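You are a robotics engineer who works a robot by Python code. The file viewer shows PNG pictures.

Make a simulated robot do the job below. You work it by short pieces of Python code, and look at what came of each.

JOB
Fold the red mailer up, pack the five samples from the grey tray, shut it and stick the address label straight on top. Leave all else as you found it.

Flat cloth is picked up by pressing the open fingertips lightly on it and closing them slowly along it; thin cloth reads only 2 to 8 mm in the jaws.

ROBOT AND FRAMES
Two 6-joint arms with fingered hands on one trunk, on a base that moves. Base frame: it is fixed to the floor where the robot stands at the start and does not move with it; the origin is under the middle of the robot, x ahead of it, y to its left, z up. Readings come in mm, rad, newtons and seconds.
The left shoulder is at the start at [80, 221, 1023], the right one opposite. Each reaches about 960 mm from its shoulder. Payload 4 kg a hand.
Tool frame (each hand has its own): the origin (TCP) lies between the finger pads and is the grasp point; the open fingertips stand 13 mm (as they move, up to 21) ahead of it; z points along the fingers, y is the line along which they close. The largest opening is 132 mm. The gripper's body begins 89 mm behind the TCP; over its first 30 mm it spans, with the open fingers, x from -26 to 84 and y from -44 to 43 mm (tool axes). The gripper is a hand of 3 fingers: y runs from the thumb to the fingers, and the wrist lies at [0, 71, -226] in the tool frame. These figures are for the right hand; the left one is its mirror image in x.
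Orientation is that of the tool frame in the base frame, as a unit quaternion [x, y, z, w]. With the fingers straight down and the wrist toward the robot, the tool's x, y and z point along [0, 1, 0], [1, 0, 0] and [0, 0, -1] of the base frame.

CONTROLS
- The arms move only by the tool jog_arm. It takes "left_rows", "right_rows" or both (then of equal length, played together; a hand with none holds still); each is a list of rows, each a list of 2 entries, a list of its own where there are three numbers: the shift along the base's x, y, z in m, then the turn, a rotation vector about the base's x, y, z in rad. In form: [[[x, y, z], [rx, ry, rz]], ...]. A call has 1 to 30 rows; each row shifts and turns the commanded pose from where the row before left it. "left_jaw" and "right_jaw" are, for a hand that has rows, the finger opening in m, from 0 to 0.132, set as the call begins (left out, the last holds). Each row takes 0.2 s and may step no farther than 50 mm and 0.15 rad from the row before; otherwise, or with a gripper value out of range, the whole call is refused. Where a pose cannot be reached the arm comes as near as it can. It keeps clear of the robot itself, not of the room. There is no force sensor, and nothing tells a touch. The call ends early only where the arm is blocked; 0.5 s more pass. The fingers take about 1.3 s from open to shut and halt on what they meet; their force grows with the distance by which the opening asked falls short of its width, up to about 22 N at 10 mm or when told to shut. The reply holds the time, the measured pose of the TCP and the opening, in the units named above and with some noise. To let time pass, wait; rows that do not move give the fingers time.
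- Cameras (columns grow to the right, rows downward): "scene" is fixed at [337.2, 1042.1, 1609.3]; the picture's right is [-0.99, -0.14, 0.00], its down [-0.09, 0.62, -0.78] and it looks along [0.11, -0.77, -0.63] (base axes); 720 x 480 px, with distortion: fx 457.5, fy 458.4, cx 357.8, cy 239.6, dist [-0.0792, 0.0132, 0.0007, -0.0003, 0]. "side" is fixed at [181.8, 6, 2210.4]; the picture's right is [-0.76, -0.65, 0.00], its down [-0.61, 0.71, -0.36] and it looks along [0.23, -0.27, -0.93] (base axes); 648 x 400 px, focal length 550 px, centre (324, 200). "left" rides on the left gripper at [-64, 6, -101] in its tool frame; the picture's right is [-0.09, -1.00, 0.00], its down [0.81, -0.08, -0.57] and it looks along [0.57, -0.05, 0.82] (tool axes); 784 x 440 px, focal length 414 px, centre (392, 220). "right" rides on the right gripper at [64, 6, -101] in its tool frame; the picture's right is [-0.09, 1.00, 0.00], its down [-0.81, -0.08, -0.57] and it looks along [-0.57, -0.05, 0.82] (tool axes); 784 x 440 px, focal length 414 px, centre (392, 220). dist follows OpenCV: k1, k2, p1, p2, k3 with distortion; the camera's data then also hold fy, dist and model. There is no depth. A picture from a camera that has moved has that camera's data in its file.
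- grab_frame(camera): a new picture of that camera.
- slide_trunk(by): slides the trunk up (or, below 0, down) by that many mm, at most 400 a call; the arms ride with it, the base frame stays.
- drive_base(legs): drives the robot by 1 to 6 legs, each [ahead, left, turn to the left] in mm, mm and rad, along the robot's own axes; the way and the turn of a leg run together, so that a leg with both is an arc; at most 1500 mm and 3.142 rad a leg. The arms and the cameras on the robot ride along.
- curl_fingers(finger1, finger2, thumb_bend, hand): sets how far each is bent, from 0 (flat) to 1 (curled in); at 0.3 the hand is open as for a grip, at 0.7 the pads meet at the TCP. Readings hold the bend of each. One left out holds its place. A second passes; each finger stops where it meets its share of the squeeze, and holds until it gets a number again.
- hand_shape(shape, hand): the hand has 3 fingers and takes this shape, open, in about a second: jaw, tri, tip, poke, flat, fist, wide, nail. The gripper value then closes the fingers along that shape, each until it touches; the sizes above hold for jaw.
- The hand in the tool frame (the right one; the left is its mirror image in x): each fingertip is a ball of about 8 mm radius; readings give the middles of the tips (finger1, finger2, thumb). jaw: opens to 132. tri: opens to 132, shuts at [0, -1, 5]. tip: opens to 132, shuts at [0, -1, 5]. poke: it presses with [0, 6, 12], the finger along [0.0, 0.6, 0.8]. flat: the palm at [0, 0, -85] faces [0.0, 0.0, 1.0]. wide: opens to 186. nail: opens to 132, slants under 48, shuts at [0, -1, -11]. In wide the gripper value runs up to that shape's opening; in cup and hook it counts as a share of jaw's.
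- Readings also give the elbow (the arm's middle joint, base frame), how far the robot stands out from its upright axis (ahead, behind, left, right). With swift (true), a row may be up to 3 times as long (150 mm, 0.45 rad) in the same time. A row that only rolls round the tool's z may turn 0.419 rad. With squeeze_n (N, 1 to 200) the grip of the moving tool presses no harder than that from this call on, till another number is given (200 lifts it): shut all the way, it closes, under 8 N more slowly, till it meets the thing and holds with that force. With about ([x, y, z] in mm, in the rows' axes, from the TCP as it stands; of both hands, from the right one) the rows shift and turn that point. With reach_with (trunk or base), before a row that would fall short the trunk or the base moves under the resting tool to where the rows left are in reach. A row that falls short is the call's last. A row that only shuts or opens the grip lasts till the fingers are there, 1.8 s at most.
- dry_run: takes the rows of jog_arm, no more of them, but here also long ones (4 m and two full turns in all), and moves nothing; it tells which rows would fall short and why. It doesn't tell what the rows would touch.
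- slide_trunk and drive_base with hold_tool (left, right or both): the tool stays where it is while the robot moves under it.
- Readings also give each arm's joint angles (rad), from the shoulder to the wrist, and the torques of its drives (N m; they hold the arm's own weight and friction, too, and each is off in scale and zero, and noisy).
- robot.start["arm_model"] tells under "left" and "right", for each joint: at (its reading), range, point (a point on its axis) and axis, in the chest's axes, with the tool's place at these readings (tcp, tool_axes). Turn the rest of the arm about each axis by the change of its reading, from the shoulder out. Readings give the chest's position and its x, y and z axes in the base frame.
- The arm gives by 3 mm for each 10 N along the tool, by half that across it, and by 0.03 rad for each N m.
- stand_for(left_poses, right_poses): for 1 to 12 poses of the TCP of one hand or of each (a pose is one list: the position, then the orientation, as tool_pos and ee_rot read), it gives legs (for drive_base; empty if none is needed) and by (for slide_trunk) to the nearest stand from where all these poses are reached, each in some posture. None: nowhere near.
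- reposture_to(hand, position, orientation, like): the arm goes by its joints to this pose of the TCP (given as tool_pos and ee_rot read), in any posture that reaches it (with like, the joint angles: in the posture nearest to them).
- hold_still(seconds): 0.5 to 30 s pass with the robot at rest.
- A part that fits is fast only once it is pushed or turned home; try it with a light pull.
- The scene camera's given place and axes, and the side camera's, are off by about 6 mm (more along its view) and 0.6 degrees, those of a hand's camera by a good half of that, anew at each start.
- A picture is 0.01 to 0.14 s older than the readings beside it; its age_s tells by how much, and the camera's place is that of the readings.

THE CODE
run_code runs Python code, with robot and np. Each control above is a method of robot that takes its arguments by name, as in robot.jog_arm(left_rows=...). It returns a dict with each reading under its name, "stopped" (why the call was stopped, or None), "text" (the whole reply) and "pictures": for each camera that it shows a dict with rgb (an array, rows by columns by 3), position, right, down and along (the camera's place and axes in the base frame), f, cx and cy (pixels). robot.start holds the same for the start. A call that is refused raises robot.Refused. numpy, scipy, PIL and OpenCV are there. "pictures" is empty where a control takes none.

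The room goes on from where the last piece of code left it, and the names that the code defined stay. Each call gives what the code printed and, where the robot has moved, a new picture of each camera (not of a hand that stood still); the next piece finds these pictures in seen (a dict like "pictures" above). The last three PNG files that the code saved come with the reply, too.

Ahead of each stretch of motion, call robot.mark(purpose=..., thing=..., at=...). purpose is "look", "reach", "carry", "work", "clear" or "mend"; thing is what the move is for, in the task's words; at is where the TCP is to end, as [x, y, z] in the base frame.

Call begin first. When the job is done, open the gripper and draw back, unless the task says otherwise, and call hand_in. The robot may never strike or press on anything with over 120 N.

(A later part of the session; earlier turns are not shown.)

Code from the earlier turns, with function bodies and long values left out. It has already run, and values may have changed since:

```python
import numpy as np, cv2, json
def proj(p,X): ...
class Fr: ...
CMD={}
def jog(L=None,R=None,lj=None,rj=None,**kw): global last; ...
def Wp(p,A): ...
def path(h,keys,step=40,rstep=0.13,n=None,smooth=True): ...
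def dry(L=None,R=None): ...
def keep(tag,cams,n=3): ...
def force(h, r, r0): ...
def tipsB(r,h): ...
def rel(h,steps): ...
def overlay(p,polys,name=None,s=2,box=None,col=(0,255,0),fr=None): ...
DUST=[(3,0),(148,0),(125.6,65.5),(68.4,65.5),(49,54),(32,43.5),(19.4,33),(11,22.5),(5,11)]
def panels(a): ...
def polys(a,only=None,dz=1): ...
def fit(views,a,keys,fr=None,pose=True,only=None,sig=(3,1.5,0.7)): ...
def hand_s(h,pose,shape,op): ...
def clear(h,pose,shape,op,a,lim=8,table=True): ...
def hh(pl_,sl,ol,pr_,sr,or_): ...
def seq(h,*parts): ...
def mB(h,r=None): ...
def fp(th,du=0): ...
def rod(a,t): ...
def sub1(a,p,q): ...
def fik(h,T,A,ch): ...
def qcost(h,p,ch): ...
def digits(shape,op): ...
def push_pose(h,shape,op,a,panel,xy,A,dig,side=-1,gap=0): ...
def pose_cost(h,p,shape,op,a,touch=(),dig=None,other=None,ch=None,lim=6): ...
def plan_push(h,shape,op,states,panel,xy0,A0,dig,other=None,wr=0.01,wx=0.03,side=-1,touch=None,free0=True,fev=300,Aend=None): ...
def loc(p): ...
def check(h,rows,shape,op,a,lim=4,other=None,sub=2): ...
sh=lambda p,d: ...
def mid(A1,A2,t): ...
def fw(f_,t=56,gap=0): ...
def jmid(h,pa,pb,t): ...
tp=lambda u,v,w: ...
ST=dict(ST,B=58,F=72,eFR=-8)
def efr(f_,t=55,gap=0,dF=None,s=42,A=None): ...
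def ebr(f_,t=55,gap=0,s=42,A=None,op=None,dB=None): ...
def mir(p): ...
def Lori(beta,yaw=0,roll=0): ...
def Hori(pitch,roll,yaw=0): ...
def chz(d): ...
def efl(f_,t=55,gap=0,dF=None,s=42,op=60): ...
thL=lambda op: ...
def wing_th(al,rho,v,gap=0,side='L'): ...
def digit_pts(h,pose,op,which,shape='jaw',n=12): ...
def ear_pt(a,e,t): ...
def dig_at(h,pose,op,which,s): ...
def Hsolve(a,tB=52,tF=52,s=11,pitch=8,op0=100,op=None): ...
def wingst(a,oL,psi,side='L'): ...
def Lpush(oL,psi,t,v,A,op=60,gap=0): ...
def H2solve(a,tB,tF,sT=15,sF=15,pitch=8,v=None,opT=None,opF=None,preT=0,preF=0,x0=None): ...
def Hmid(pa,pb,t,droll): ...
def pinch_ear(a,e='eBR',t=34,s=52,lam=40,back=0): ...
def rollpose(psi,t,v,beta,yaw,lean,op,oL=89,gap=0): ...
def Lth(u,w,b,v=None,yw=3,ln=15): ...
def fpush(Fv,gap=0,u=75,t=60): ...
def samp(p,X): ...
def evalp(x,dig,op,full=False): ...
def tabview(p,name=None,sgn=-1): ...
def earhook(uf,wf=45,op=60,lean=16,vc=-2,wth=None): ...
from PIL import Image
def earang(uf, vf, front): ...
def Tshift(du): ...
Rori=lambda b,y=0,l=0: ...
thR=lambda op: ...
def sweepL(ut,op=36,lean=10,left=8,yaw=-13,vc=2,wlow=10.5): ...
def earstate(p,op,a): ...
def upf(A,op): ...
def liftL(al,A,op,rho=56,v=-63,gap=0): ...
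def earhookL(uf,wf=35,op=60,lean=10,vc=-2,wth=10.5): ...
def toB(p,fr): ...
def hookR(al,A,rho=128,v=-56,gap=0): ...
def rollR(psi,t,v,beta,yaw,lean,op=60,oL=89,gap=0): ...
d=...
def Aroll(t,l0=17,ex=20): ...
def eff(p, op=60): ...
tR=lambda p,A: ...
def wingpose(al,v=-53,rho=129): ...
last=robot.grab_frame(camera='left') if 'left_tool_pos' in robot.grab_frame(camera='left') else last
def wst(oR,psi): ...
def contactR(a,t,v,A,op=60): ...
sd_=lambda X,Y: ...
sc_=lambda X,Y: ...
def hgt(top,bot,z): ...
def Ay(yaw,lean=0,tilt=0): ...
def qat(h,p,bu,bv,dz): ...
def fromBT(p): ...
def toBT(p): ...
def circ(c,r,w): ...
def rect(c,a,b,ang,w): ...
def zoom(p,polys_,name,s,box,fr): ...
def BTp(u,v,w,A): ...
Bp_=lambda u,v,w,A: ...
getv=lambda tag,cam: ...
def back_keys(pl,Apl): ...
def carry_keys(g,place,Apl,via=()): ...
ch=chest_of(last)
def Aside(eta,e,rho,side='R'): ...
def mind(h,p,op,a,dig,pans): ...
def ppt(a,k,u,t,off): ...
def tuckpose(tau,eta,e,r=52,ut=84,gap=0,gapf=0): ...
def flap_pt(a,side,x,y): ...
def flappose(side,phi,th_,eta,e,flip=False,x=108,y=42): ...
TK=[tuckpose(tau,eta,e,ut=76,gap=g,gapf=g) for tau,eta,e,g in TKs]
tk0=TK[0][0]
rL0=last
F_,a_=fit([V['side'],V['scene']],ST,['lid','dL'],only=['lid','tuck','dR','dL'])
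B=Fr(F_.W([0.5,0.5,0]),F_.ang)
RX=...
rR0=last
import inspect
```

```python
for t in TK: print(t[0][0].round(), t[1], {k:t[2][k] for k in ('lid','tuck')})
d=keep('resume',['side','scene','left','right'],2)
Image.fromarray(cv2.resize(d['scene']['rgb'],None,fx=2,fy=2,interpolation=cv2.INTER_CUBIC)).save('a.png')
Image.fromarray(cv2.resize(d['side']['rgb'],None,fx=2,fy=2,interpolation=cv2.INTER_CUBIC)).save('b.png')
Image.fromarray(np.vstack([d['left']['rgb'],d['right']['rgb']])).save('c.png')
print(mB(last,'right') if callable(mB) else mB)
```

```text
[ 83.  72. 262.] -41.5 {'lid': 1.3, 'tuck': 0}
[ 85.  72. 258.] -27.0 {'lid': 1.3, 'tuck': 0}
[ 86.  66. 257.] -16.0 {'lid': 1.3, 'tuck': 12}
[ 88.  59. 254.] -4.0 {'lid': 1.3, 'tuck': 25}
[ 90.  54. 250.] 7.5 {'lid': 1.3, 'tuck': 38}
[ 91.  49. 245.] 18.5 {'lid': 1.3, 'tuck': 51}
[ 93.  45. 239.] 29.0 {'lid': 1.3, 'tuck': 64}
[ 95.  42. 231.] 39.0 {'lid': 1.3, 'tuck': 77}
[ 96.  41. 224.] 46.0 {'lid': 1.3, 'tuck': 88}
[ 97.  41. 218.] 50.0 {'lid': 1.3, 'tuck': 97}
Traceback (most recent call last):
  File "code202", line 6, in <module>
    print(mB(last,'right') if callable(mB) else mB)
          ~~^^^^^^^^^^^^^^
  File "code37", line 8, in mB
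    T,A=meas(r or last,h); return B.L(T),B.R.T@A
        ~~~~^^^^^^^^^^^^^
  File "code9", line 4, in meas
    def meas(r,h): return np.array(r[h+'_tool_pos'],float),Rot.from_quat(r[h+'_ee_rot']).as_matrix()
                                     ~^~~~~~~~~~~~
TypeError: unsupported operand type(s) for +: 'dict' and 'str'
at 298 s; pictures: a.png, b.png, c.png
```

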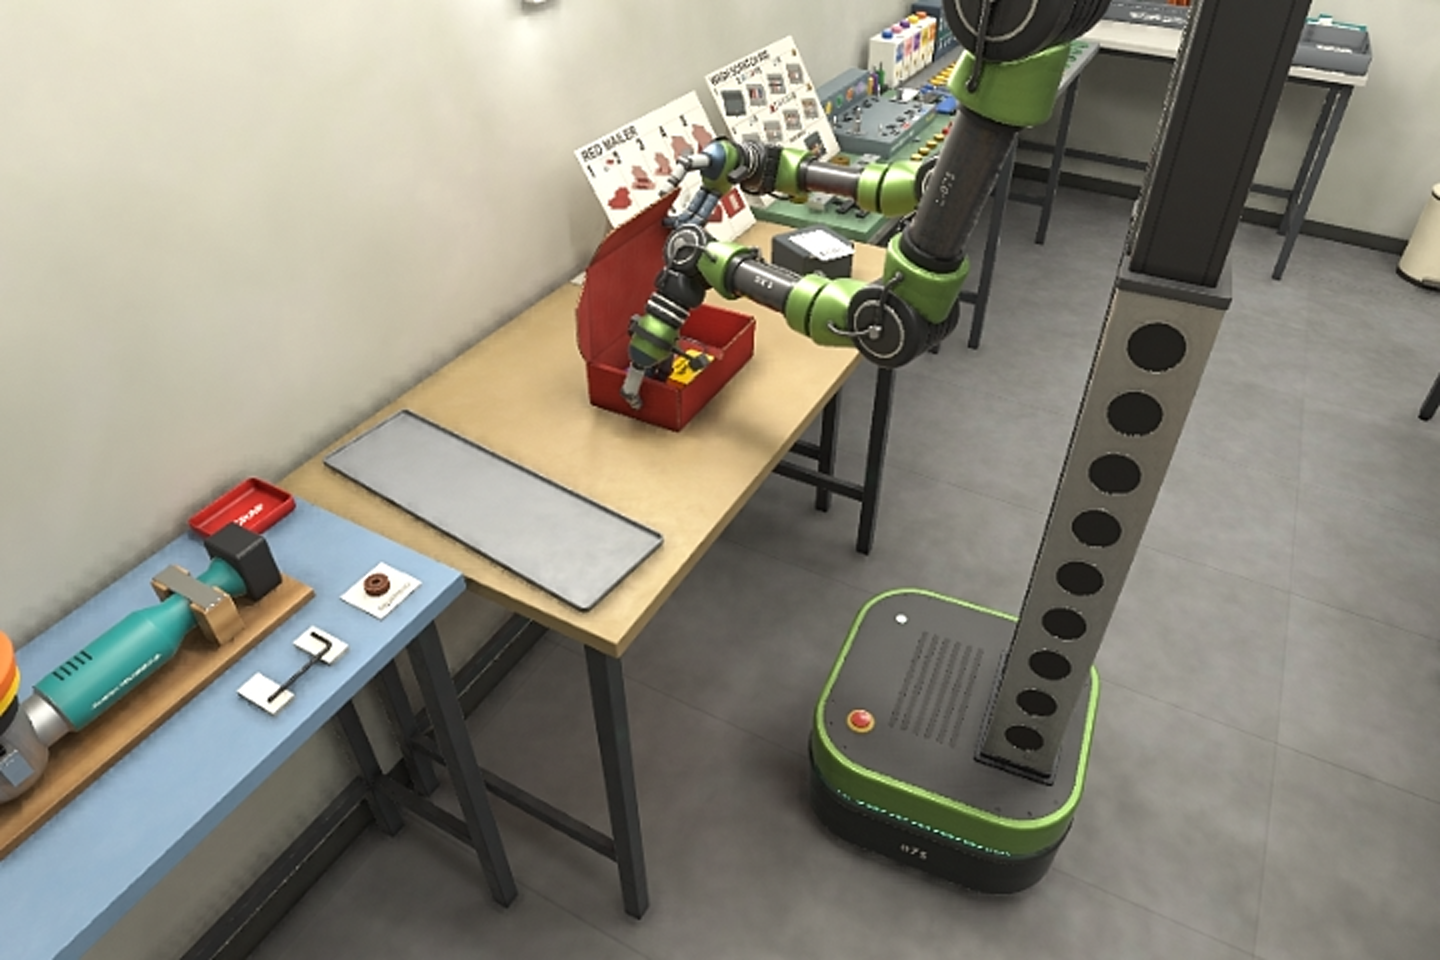

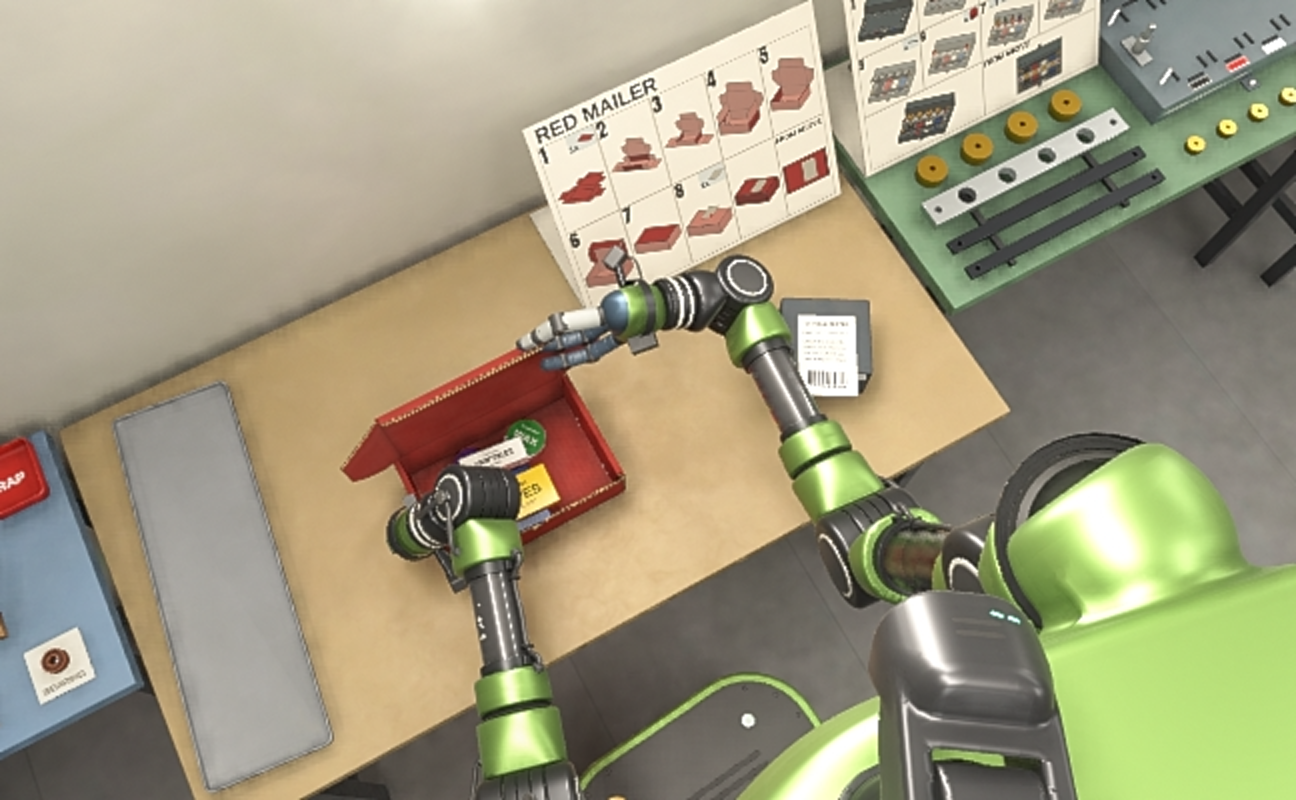

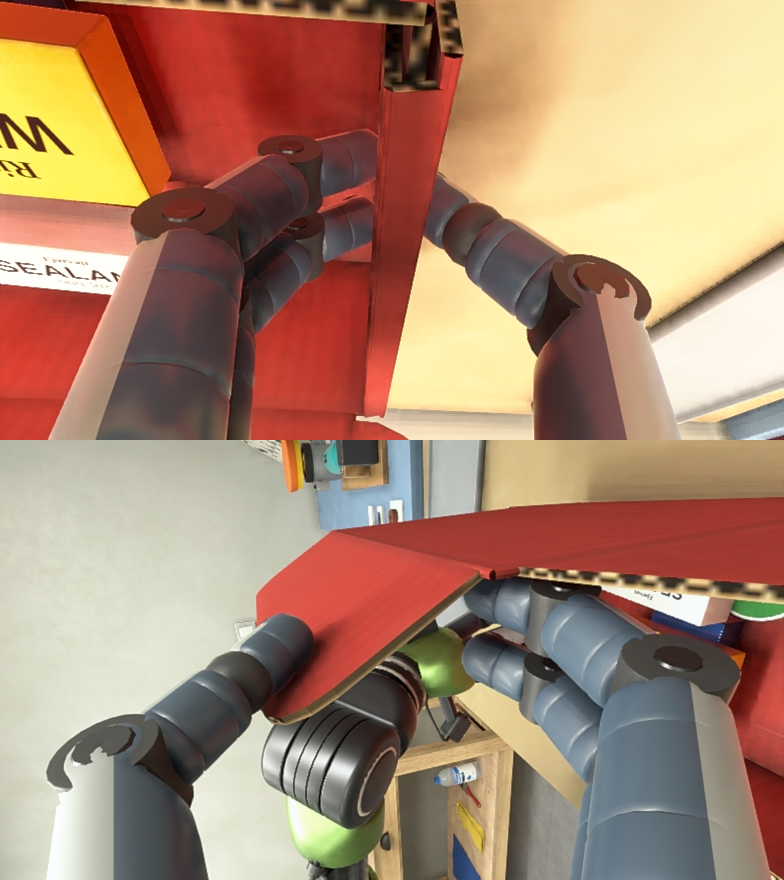

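```python
for t in TK[5:]:
    print(clear('left',loc(CMD['left']),'jaw',9,t[2],30).keys().__len__(), {k:v for k,v in clear('left',loc(CMD['left']),'jaw',9,t[2],40).items() if 'tuck' in k or 'lid' in k})
rows=path('right',[t[0] for t in TK[5:]],step=20,rstep=0.145)
print(len(rows)); 
if dry(R=rows):
    robot.mark(purpose='work',thing='tuck flap of the red mailer',at=rows[-1][0].tolist())
    jog(R=rows)
    print(force('right',last,rR0),force('left',last,rL0))
```

```text
62 {}
62 {'wrist/tuck+': 31}
63 {'wrist/tuck+': 27}
63 {'wrist/tuck+': 36, 'wrist/tuck-': 28}
62 {'wrist/tuck+': 33, 'wrist/tuck-': 31}
5
dry: every row is in reach
right n 5 at [ 96.4  42.3 221.3] err [-0.8  1.6  3.5] rot err [-0.002, 0.008, 0.001] w 44.7
["right joints allow a turn about the tool's z of: [1.92, -4.014]"]
[ 2.1  2.8 -4.5] [-2.9 -0.5 -1.5]
at 300 s; pictures: scene, right, side
```

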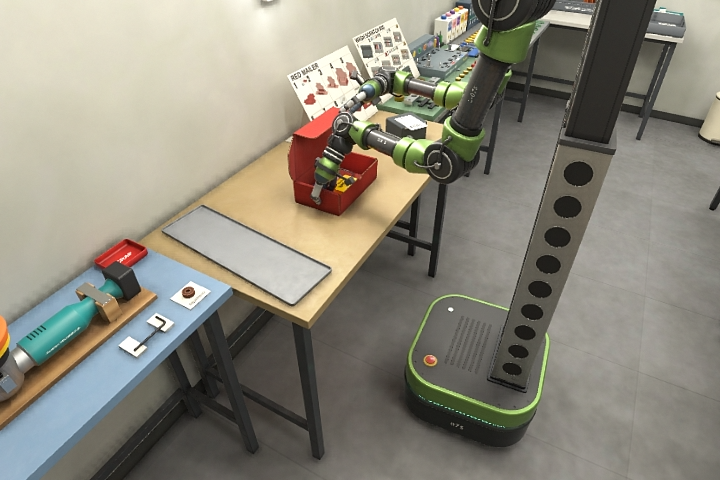

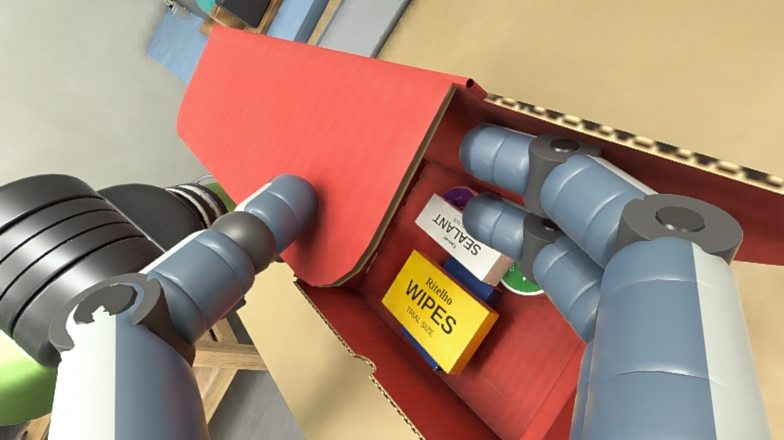

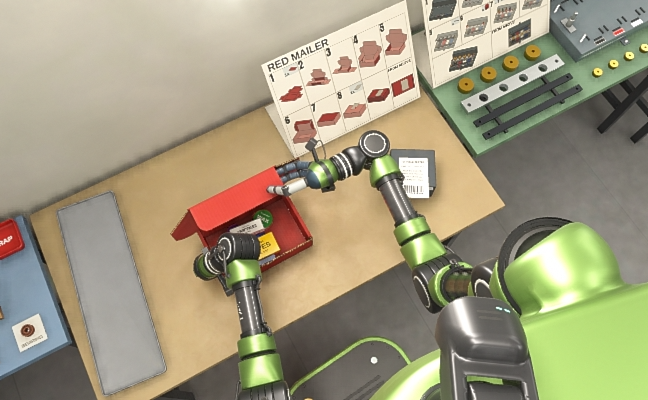

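```python
d=keep('tuck97',['side','scene','right'],3)
a0=dict(ST,tuck=90,lid=3)
F_,a1=fit([d['side'],d['scene']],a0,['lid','tuck','dR','dL'],pose=False,only=['lid','tuck','dR','dL'])
overlay(d['side'],polys(a1),'a.png',5,(160,130,390,330))
overlay(d['scene'],polys(a1),'b.png',5,(270,80,400,230))
overlay(d['right'],polys(a1),'c.png',2)
```

```text
fit [ 3.5 11.3] yaw -0.02 {'lid': np.float64(4.9), 'tuck': np.float64(110.2), 'dR': np.float64(-27.8), 'dL': np.float64(20.3)} -63.9
at 300 s; pictures: a.png, b.png, c.png
```

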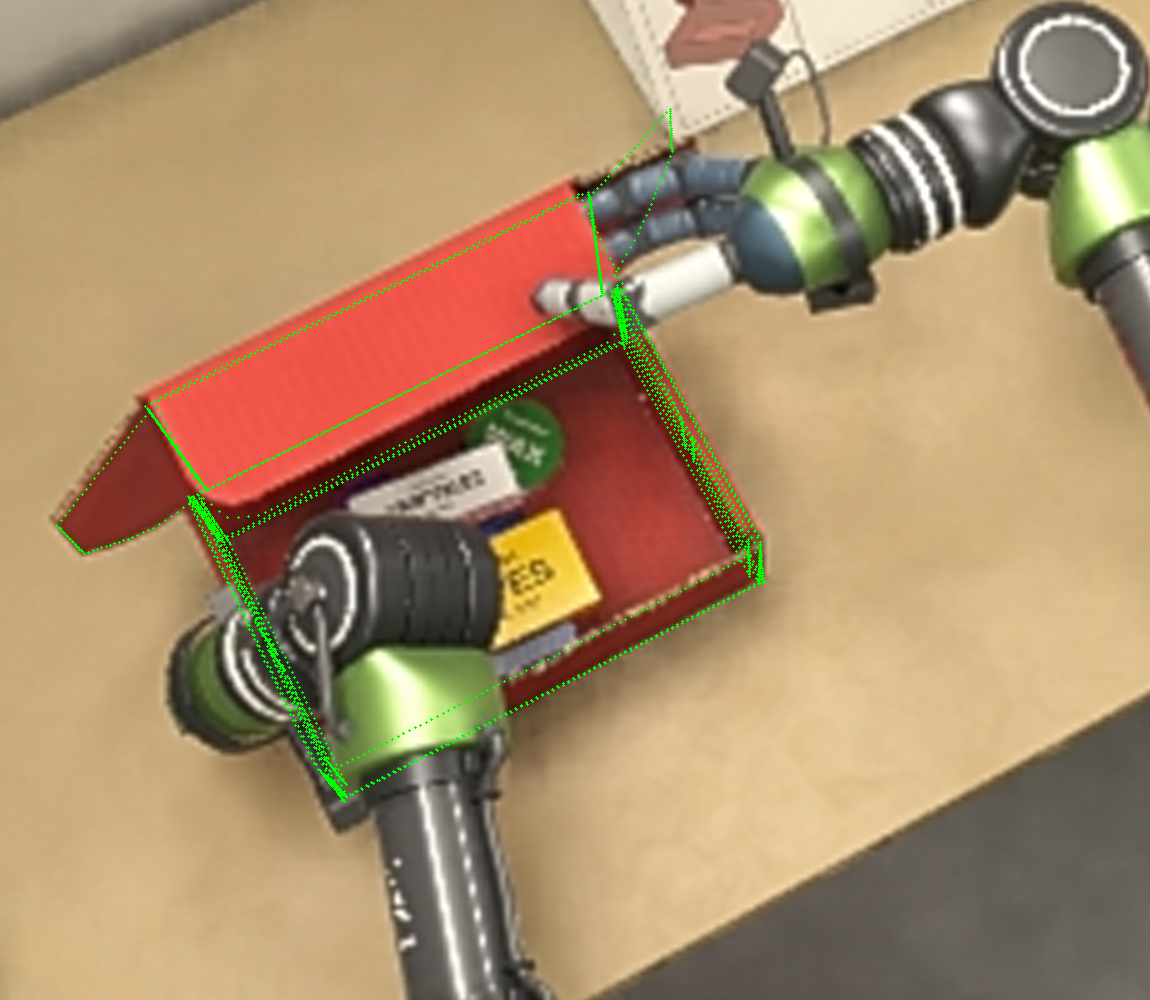

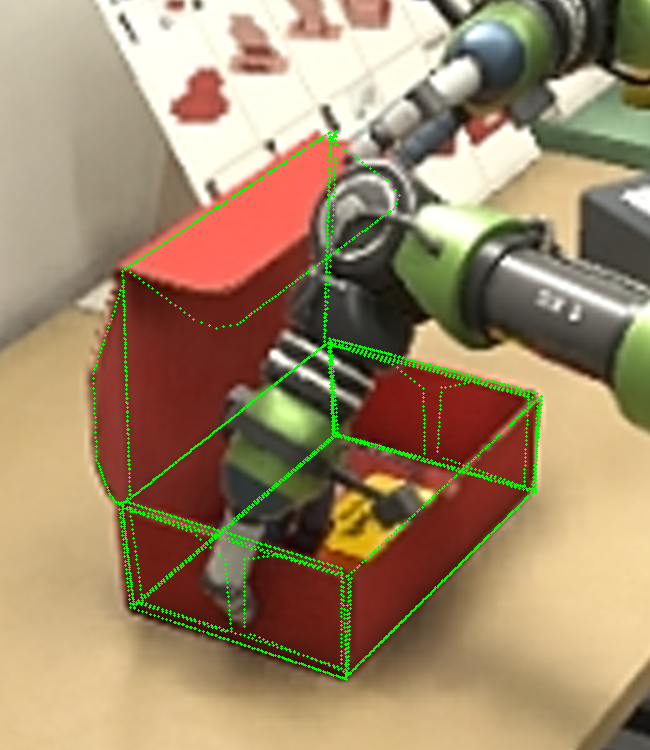

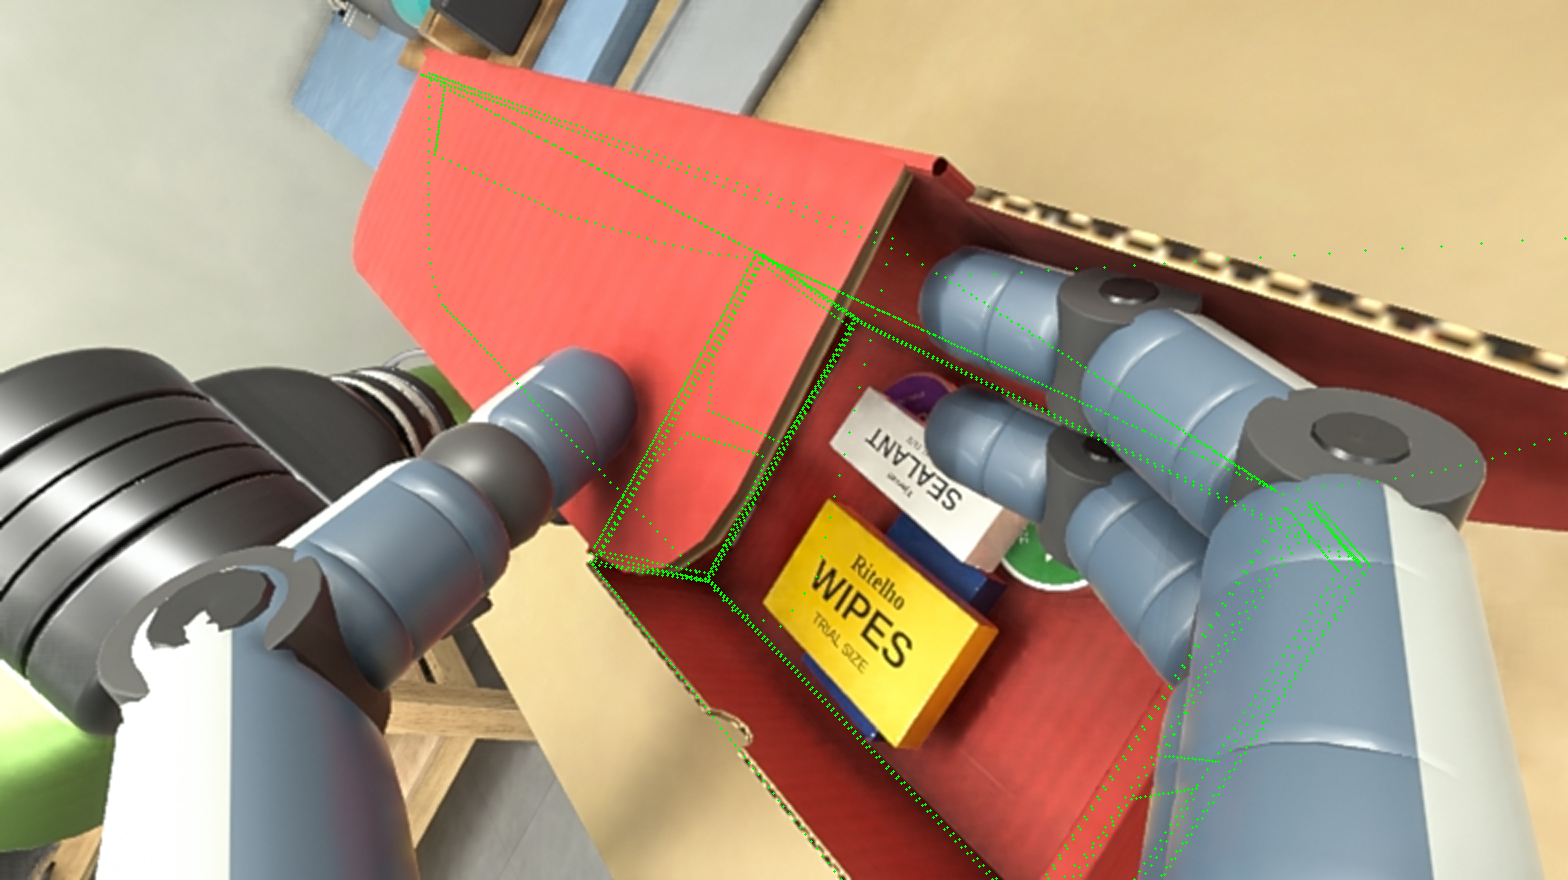

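```python
from scipy.optimize import least_squares
def res(x):
    a=dict(ST,lid=x[0],tuck=x[1]); P=panels(a); out=[]
    for cam,pan,xy,px in (('right','tuck',None,None),):
        pass
    pts=[(ppt(a,'lid',113,155.5,0),(941/2,166/2)),(ppt(a,'lid',-113,155.5,0),(430/2,54/2)),(ppt(a,'tuck',108.5,50,0),(718/2,545/2)),(ppt(a,'tuck',-90,68.5,0),(356/2,268/2))]
    for X,px in pts: out+=list(proj(d['right'],B.W(np.array([X])))[0]-px)
    return out
r_=least_squares(res,[1,90]); print(r_.x,np.round(r_.fun,1))
a1=dict(ST,lid=r_.x[0],tuck=r_.x[1])
overlay(d['side'],polys(a1),'a.png',5,(160,130,390,330))
overlay(d['scene'],polys(a1),'b.png',5,(270,80,400,230))
overlay(d['right'],polys(a1),'c.png',2)
```

```text
[ 2.14 89.72] [ 0.1 10.9  0.6 -3.   3.5 -8.1 -0.4 -2.6]
at 300 s; pictures: a.png, b.png, c.png
```

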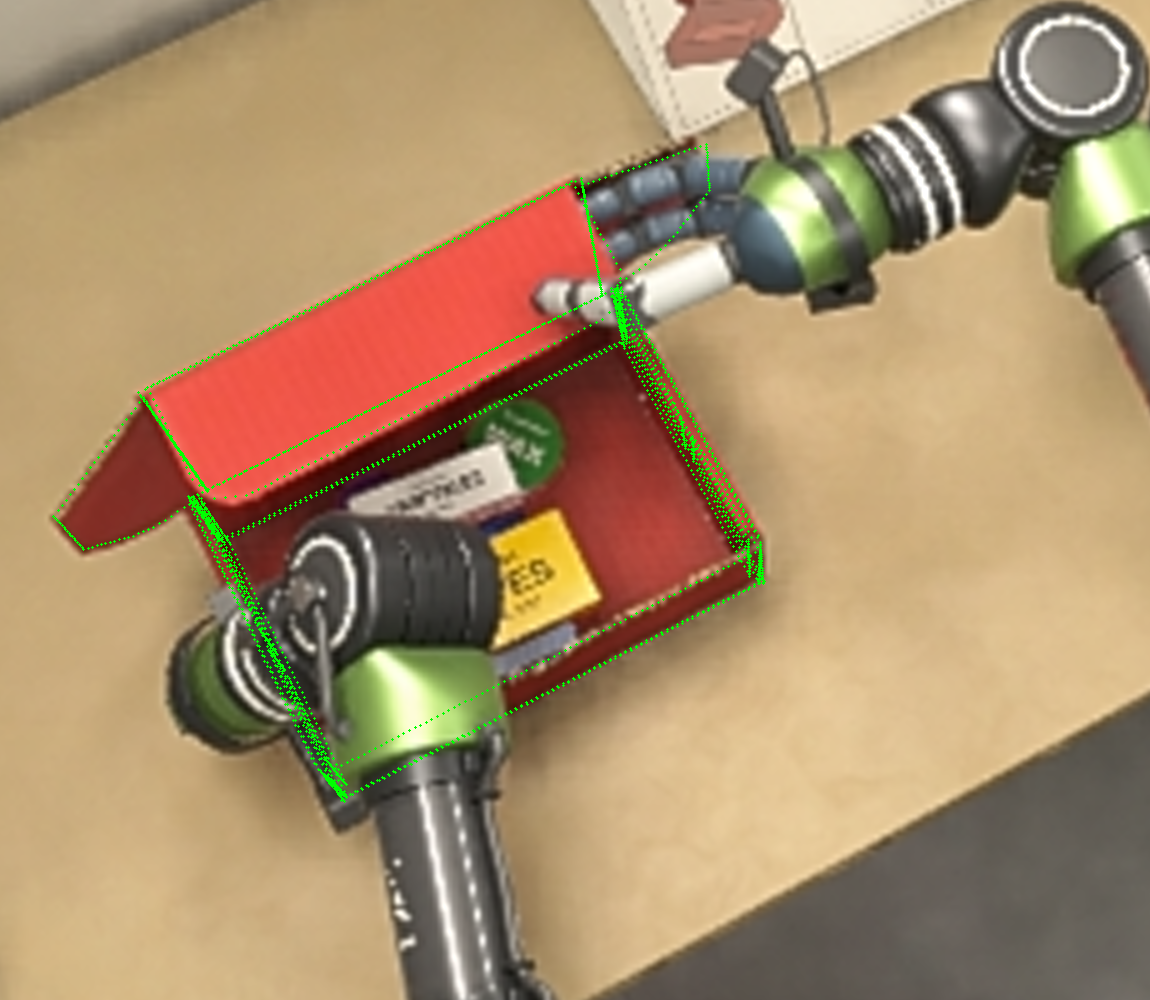

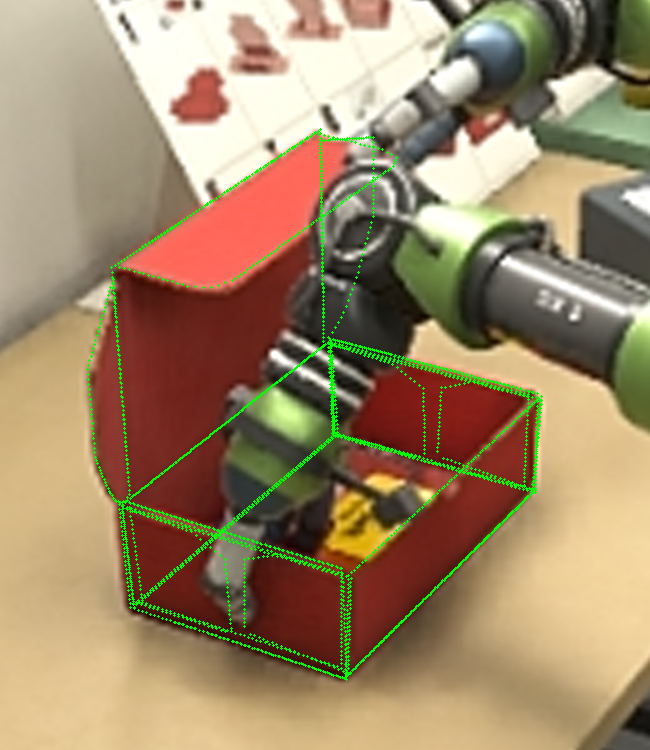

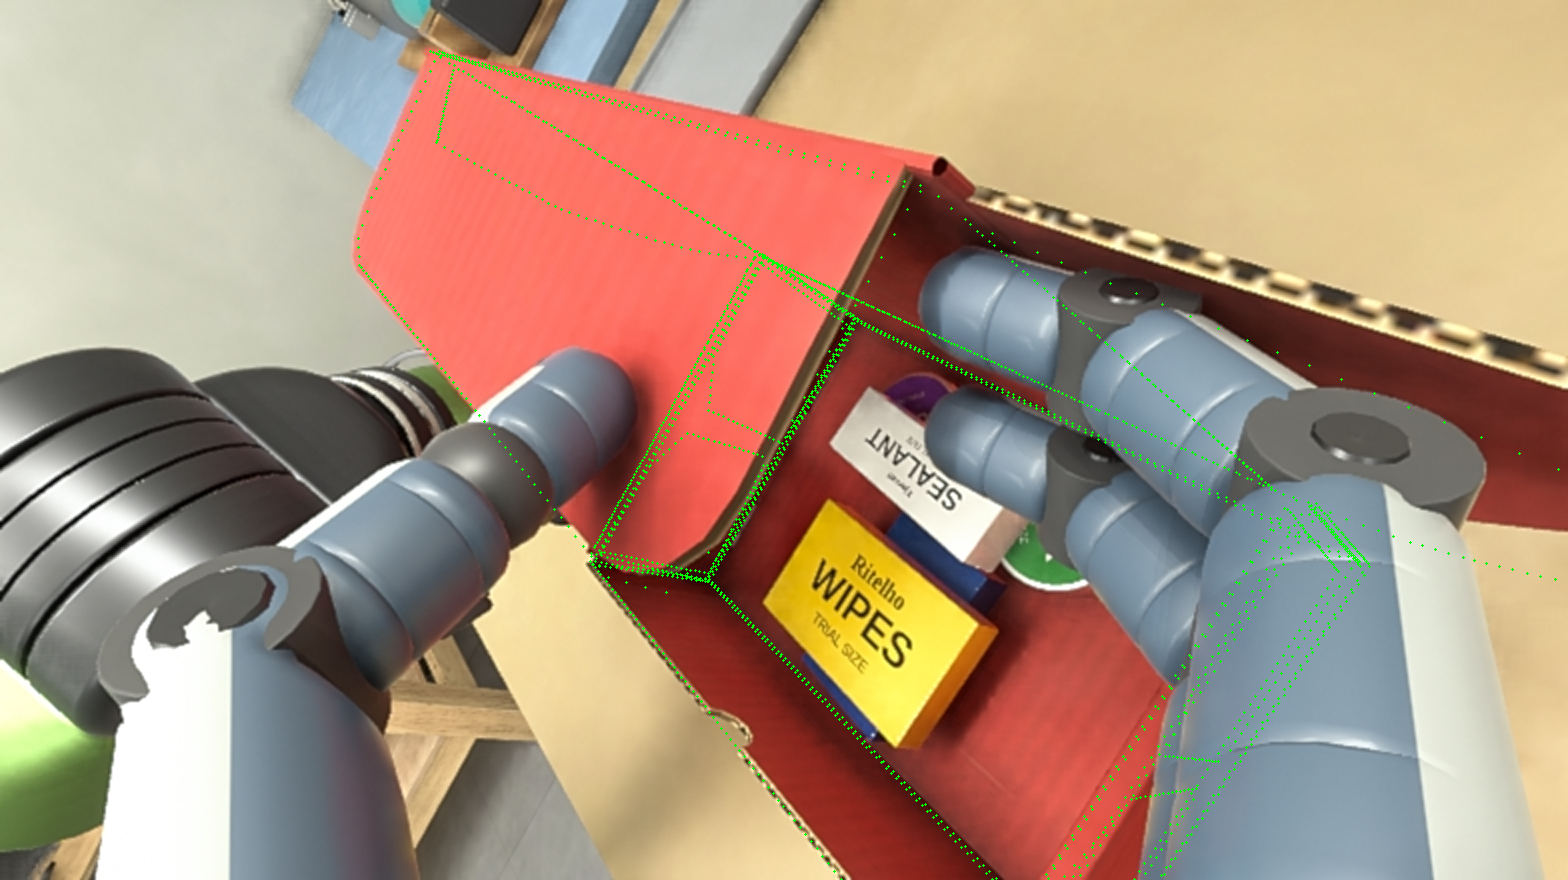

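```python
ST.update(lid=1.5,tuck=45)
print(loc(CMD['right'])[0].round(), np.round(loc(CMD['right'])[1],2))
print(tipsB(last,'right'))
for eta,e in ((33,30),(36,30),(38,32),(40,30),(36,25)):
    p,a=flappose('R',0,1.5,eta,e); print(eta,e,p[0].round(),qcost('right',p,ch)[1].round(), clear('right',p,'jaw',30,a,6), '|', clear('right',p,'jaw',2,a,2))
for eta,e in ((45,33),(48,33),(42,30)):
    p,a=flappose('L',22,1.5,eta,e,True); print(eta,e,p[0].round(),qcost('left',p,ch)[1].round(), clear('left',p,'jaw',30,a,6), '|', clear('left',p,'jaw',2,a,2))
for (phi,th_,eta,e) in ((45,1.5,58,30),(90,1.5,75,25),(90,25,75,18),(90,50,75,10)):
    p,a=flappose('R',phi,th_,eta,e); pl,al=flappose('L',phi,th_,eta,e,True); a=dict(a,dL=phi)
    print(phi,th_,p[0].round(),qcost('right',p,ch)[1].round(),qcost('left',pl,ch)[1].round(),clear('right',p,'jaw',2,a,6),clear('left',pl,'jaw',2,a,6),hh(pl,'jaw',2,p,'jaw',2))
```

```text
[ 97.  41. 218.] [[ 0.01  0.58 -0.81]
 [ 0.71  0.56  0.41]
 [ 0.7  -0.59 -0.41]]
[[109.6  69.2 209.5]
 [109.3  52.5 193.2]
 [ 75.7  25.9 238.7]]
33 30 [158.  76. 186.] [  15.   17.   77.   67. -110.   16.] {} | {'f2d/dR-': -3, 'f2T/dR-': -4, 'thT/dR+': -1}
36 30 [158.  76. 186.] [  14.   15.   79.   68. -108.   18.] {} | {'f1m/dR-': 1, 'f2m/dR-': 2, 'f2d/dR-': -4, 'f2T/dR-': -5, 'thT/dR+': -1}
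38 32 [158.  76. 186.] [  14.   14.   82.   67. -107.   21.] {'f2d/dR-': 5, 'f2T/dR-': 6} | {'f1m/dR-': 1, 'f2m/dR-': 2, 'f2d/dR-': -5, 'f2T/dR-': -5, 'thT/dR+': -1}
40 30 [158.  76. 186.] [  14.   13.   83.   68. -104.   20.] {'f2d/dR-': 5, 'f2T/dR-': 5} | {'f1m/dR-': 0, 'f2m/dR-': 2, 'f2d/dR-': -5, 'f2T/dR-': -6, 'thT/dR+': -1}
36 25 [158.  76. 186.] [  15.   15.   77.   71. -107.   13.] {} | {'f1m/dR-': 0, 'f1T/dR-': 2, 'f2m/dR-': 2, 'f2d/dR-': -4, 'f2T/dR-': -4, 'thT/dR+': -1}
45 33 [-154.   60.  186.] [   7.   -1.  101.   18.  -37. -132.] {} | {'f1T/dL+': 2, 'f2d/dL+': 2, 'f2T/dL+': -3, 'thd/dL-': 2, 'thT/dL-': 0}
48 33 [-154.   60.  186.] [   5.   -2.  102.   12.  -36. -125.] {} | {'f2d/dL+': 1, 'f2T/dL+': -4, 'thd/dL-': 1, 'thT/dL-': 0}
42 30 [-155.   60.  186.] [   9.   -0.   98.   29.  -35. -142.] {} | {'f1T/dL+': 2, 'f2T/dL+': -3, 'thT/dL-': 0}
45 1.5 [145.  45. 185.] [  9.  -1. 100.  66. -85.  32.] [ -0.  -7. 105. -13. -32. -96.] {'f1d/dR-': 5, 'f1T/dR-': 2, 'f2d/dR-': 2, 'f2T/dR-': -1, 'thd/dR+': 5, 'thT/dR+': 1} {'f1T/dL+': 1, 'f2d/dL+': 3, 'f2T/dL+': -2, 'thd/dL-': 3, 'thT/dL-': 1} (240, 'f2d', 'thm')
90 1.5 [114.  32. 185.] [ -3. -11. 106.  62. -55.  38.] [-16. -10. 105. -57. -46. -45.] {'f1d/dR-': 4, 'f1T/dR-': -2, 'f2T/dR-': 1, 'thd/dR+': 3, 'thT/dR+': 1} {'f1d/dL+': 2, 'f1T/dL+': -1, 'f2d/dL+': 4, 'f2T/dL+': 1, 'thd/dL-': 5, 'thT/dL-': 1} (161, 'wrist', 'palm')
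90 25 [114.  -7. 158.] [ -4. -17. 103.  76. -48.  18.] [-18. -17. 102. -74. -40. -21.] {'f1d/dR-': 4, 'f1T/dR-': -1, 'f2d/dR-': 6, 'f2T/dR-': 1, 'thd/dR+': 3, 'thT/dR+': 1} {'f1d/dL+': 2, 'f1T/dL+': -1, 'f2d/dL+': 4, 'f2T/dL+': 1, 'thd/dL-': 6, 'thT/dL-': 1} (163, 'f2m', 'thm')
90 50 [114. -33. 115.] [ -5. -19.  91.  97. -45. -11.] [-19. -18.  91. -99. -40.  12.] {'f1d/dR-': 4, 'f1T/dR-': -1, 'f2d/dR-': 5, 'f2T/dR-': 0, 'thd/dR+': 3, 'thT/dR+': 1} {'f1m/dL+': 6, 'f1d/dL+': 2, 'f1T/dL+': 0, 'f2d/dL+': 3, 'f2T/dL+': 1, 'thd/dL-': 6, 'thT/dL-': 1} (164, 'f2m', 'thm')
at 300 s; pictures: none, as the robot has not moved
```

```python
pR,aR=flappose('R',-2,1.5,36,30); pL,aL=flappose('L',22,1.5,45,33,True)
kR=[Bp_(125,41,231,Aside(28,25,55)),Bp_(152,49,244,Aside(30,26,68)),Bp_(172,68,234,Aside(33,28,84))]
rowsR=path('right',kR,step=22,rstep=0.13)
a=dict(ST,tuck=45,dR=-1)
check('right',rowsR,'jaw',44,a,8)
save=CMD['right']; CMD['right']=rowsR[-1]
kR2=[Bp_(168,74,208,Aside(35,29,90)),pR]
rowsR2=path('right',kR2,step=12,rstep=0.13)
check('right',rowsR2,'jaw',40,a,8)
CMD['right']=save
c=loc(CMD['left']); print(c[0].round(),np.round(c[1],2))
zL=pL[1][:,2]
kL=[sh(c,-c[1][:,2]*42),(np.array([-150,-22,135.]),mid(c,pL,0.3)[1] if 'mid' in globals() else None),(np.array([-185,5,190.]),mid(c,pL,0.8)[1]),sh(pL,-zL*36),pL]
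rowsL=path('left',kL,step=28,rstep=0.14)
check('left',rowsL,'jaw',36,a,8)
```

```text
0 [114.  40. 226.] [  13   10   83   93 -101   47]    {'f1d/lid+': 7, 'f1T/lid+': 3, 'f1m/dR+': 3, 'f1d/dR+': 1, 'f1T/dR+': 1}
1 [130.  42. 234.] [  14   11   84   91 -104   46]    {'f1d/dR+': 2, 'f1T/dR+': 1}
2 [144.  46. 242.] [  16   12   86   88 -107   42]    {}
3 [156.  51. 244.] [  17   13   86   84 -110   38]    {}
4 [165.  58. 241.] [  17   15   85   80 -112   33]    {}
5 [172.  68. 234.] [  17   16   84   75 -113   26]    {}
0 [171.  70. 224.] [  17   16   83   73 -112   24]    {}
1 [169.  73. 214.] [  16   16   82   71 -111   21]    {}
2 [167.  75. 204.] [  16   16   81   69 -110   19]    {}
3 [163.  76. 195.] [  15   16   79   68 -109   18]    {}
4 [158.  77. 186.] [  14   16   78   68 -108   17]    {}
[-120.  -11.   37.] [[ 0.01  1.    0.  ]
 [ 0.96 -0.01  0.28]
 [ 0.28 -0.   -0.96]]
Traceback (most recent call last):
  File "code207", line 13, in <module>
    kL=[sh(c,-c[1][:,2]*42),(np.array([-150,-22,135.]),mid(c,pL,0.3)[1] if 'mid' in globals() else None),(np.array([-185,5,190.]),mid(c,pL,0.8)[1]),sh(pL,-zL*36),pL]
                                                       ~~~^^^^^^^^^^
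  File "code52", line 13, in mid
    def mid(A1,A2,t): return Slerp([0,1],Rot.from_matrix(np.array([A1,A2])))(t).as_matrix()
                                                         ~~~~~~~~^^^^^^^^^
ValueError: setting an array element with a sequence. The requested array has an inhomogeneous shape after 3 dimensions. The detected shape was (2, 2, 3) + inhomogeneous part.
at 300 s; pictures: none, as the robot has not moved
```

```python
kR=[Bp_(125,37,232,Aside(28,25,55)),Bp_(152,47,244,Aside(31,26,68)),Bp_(172,68,234,Aside(35,28,84))]
rowsR=path('right',kR,step=22,rstep=0.13)
check('right',rowsR,'jaw',44,a,8)
kL=[sh(c,-c[1][:,2]*42),(np.array([-150,-22,135.]),mid(c[1],pL[1],0.3)),(np.array([-183,8,190.]),mid(c[1],pL[1],0.8)),sh(pL,-zL*30),pL]
rowsL=path('left',kL,step=28,rstep=0.14)
check('left',rowsL,'jaw',36,a,8)
dry(R=rowsR); dry(L=rowsL)
```

```text
0 [113.  37. 226.] [  12   10   84   93 -101   47]    {'f1T/lid+': 4, 'f1m/dR+': 5, 'f1d/dR+': 2, 'f1T/dR+': 2}
1 [129.  38. 234.] [  14   10   85   91 -103   46]    {'f1d/dR+': 5, 'f1T/dR+': 4}
2 [143.  44. 242.] [  16   11   87   88 -106   43]    {}
3 [156.  49. 244.] [  17   12   87   84 -109   39]    {}
4 [165.  57. 241.] [  17   13   87   80 -110   33]    {}
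5 [172.  68. 234.] [  17   15   85   75 -111   27]    {}
0 [-119.  -19.   62.] [-20   7  87 -42 -90 -71]    {}
1 [-123.  -23.   87.] [-19   5  93 -42 -91 -75]    {}
2 [-134.  -24.  110.] [-17   1 101 -40 -85 -80]    {}
3 [-148.  -22.  132.] [-13  -3 107 -36 -78 -85]    {}
4 [-157.  -19.  148.] [ -8  -5 111 -30 -70 -91]    {}
5 [-167.  -12.  164.] [ -3  -7 113 -22 -62 -98]    {}
6 [-176.   -3.  178.] [   2   -7  114  -13  -55 -107]    {}
7 [-182.    6.  189.] [   6   -7  112   -1  -49 -117]    {}
8 [-181.   24.  198.] [   9   -4  109   12  -44 -128]    {}
9 [-169.   46.  201.] [  10   -2  104   21  -40 -135]    {}
10 [-154.   60.  186.] [   7    0  100   18  -36 -132]    {}
dry: every row is in reach
dry: every row is in reach
at 300 s; pictures: scene, side
```

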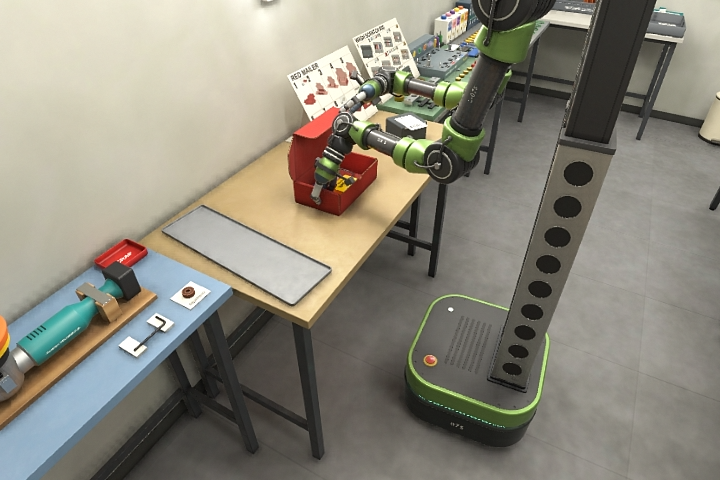

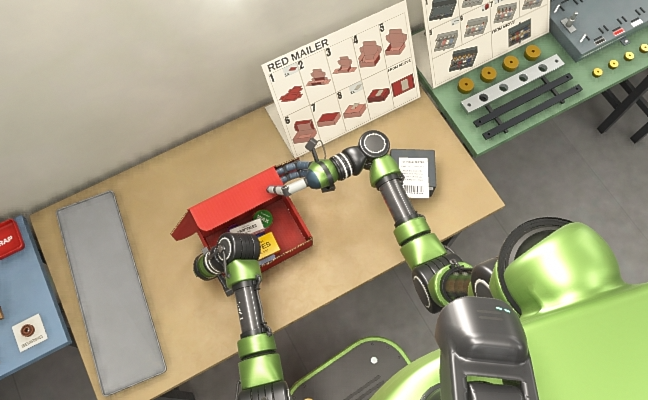

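```python
robot.mark(purpose='reach',thing='right dust flap of the red mailer',at=Wp(*pR)[0].tolist())
jog(R=rowsR)
d=keep('overflap',['side','scene','right'],3)
a=dict(ST,tuck=45,dR=0)
overlay(d['side'],polys(a),'a.png',5,(160,130,390,330))
overlay(d['scene'],polys(a),'b.png',5,(270,80,400,230))
overlay(d['right'],polys(a),'c.png',2)
```

```text
right n 6 at [172.8  67.8 233.5] err [ 0.8 -0.2 -0.5] rot err [-0.001, 0.001, 0.001] w 45.0
["right joints allow a turn about the tool's z of: [2.443, -0.349]"]
at 302 s; pictures: scene, right, side, a.png, b.png, c.png
```

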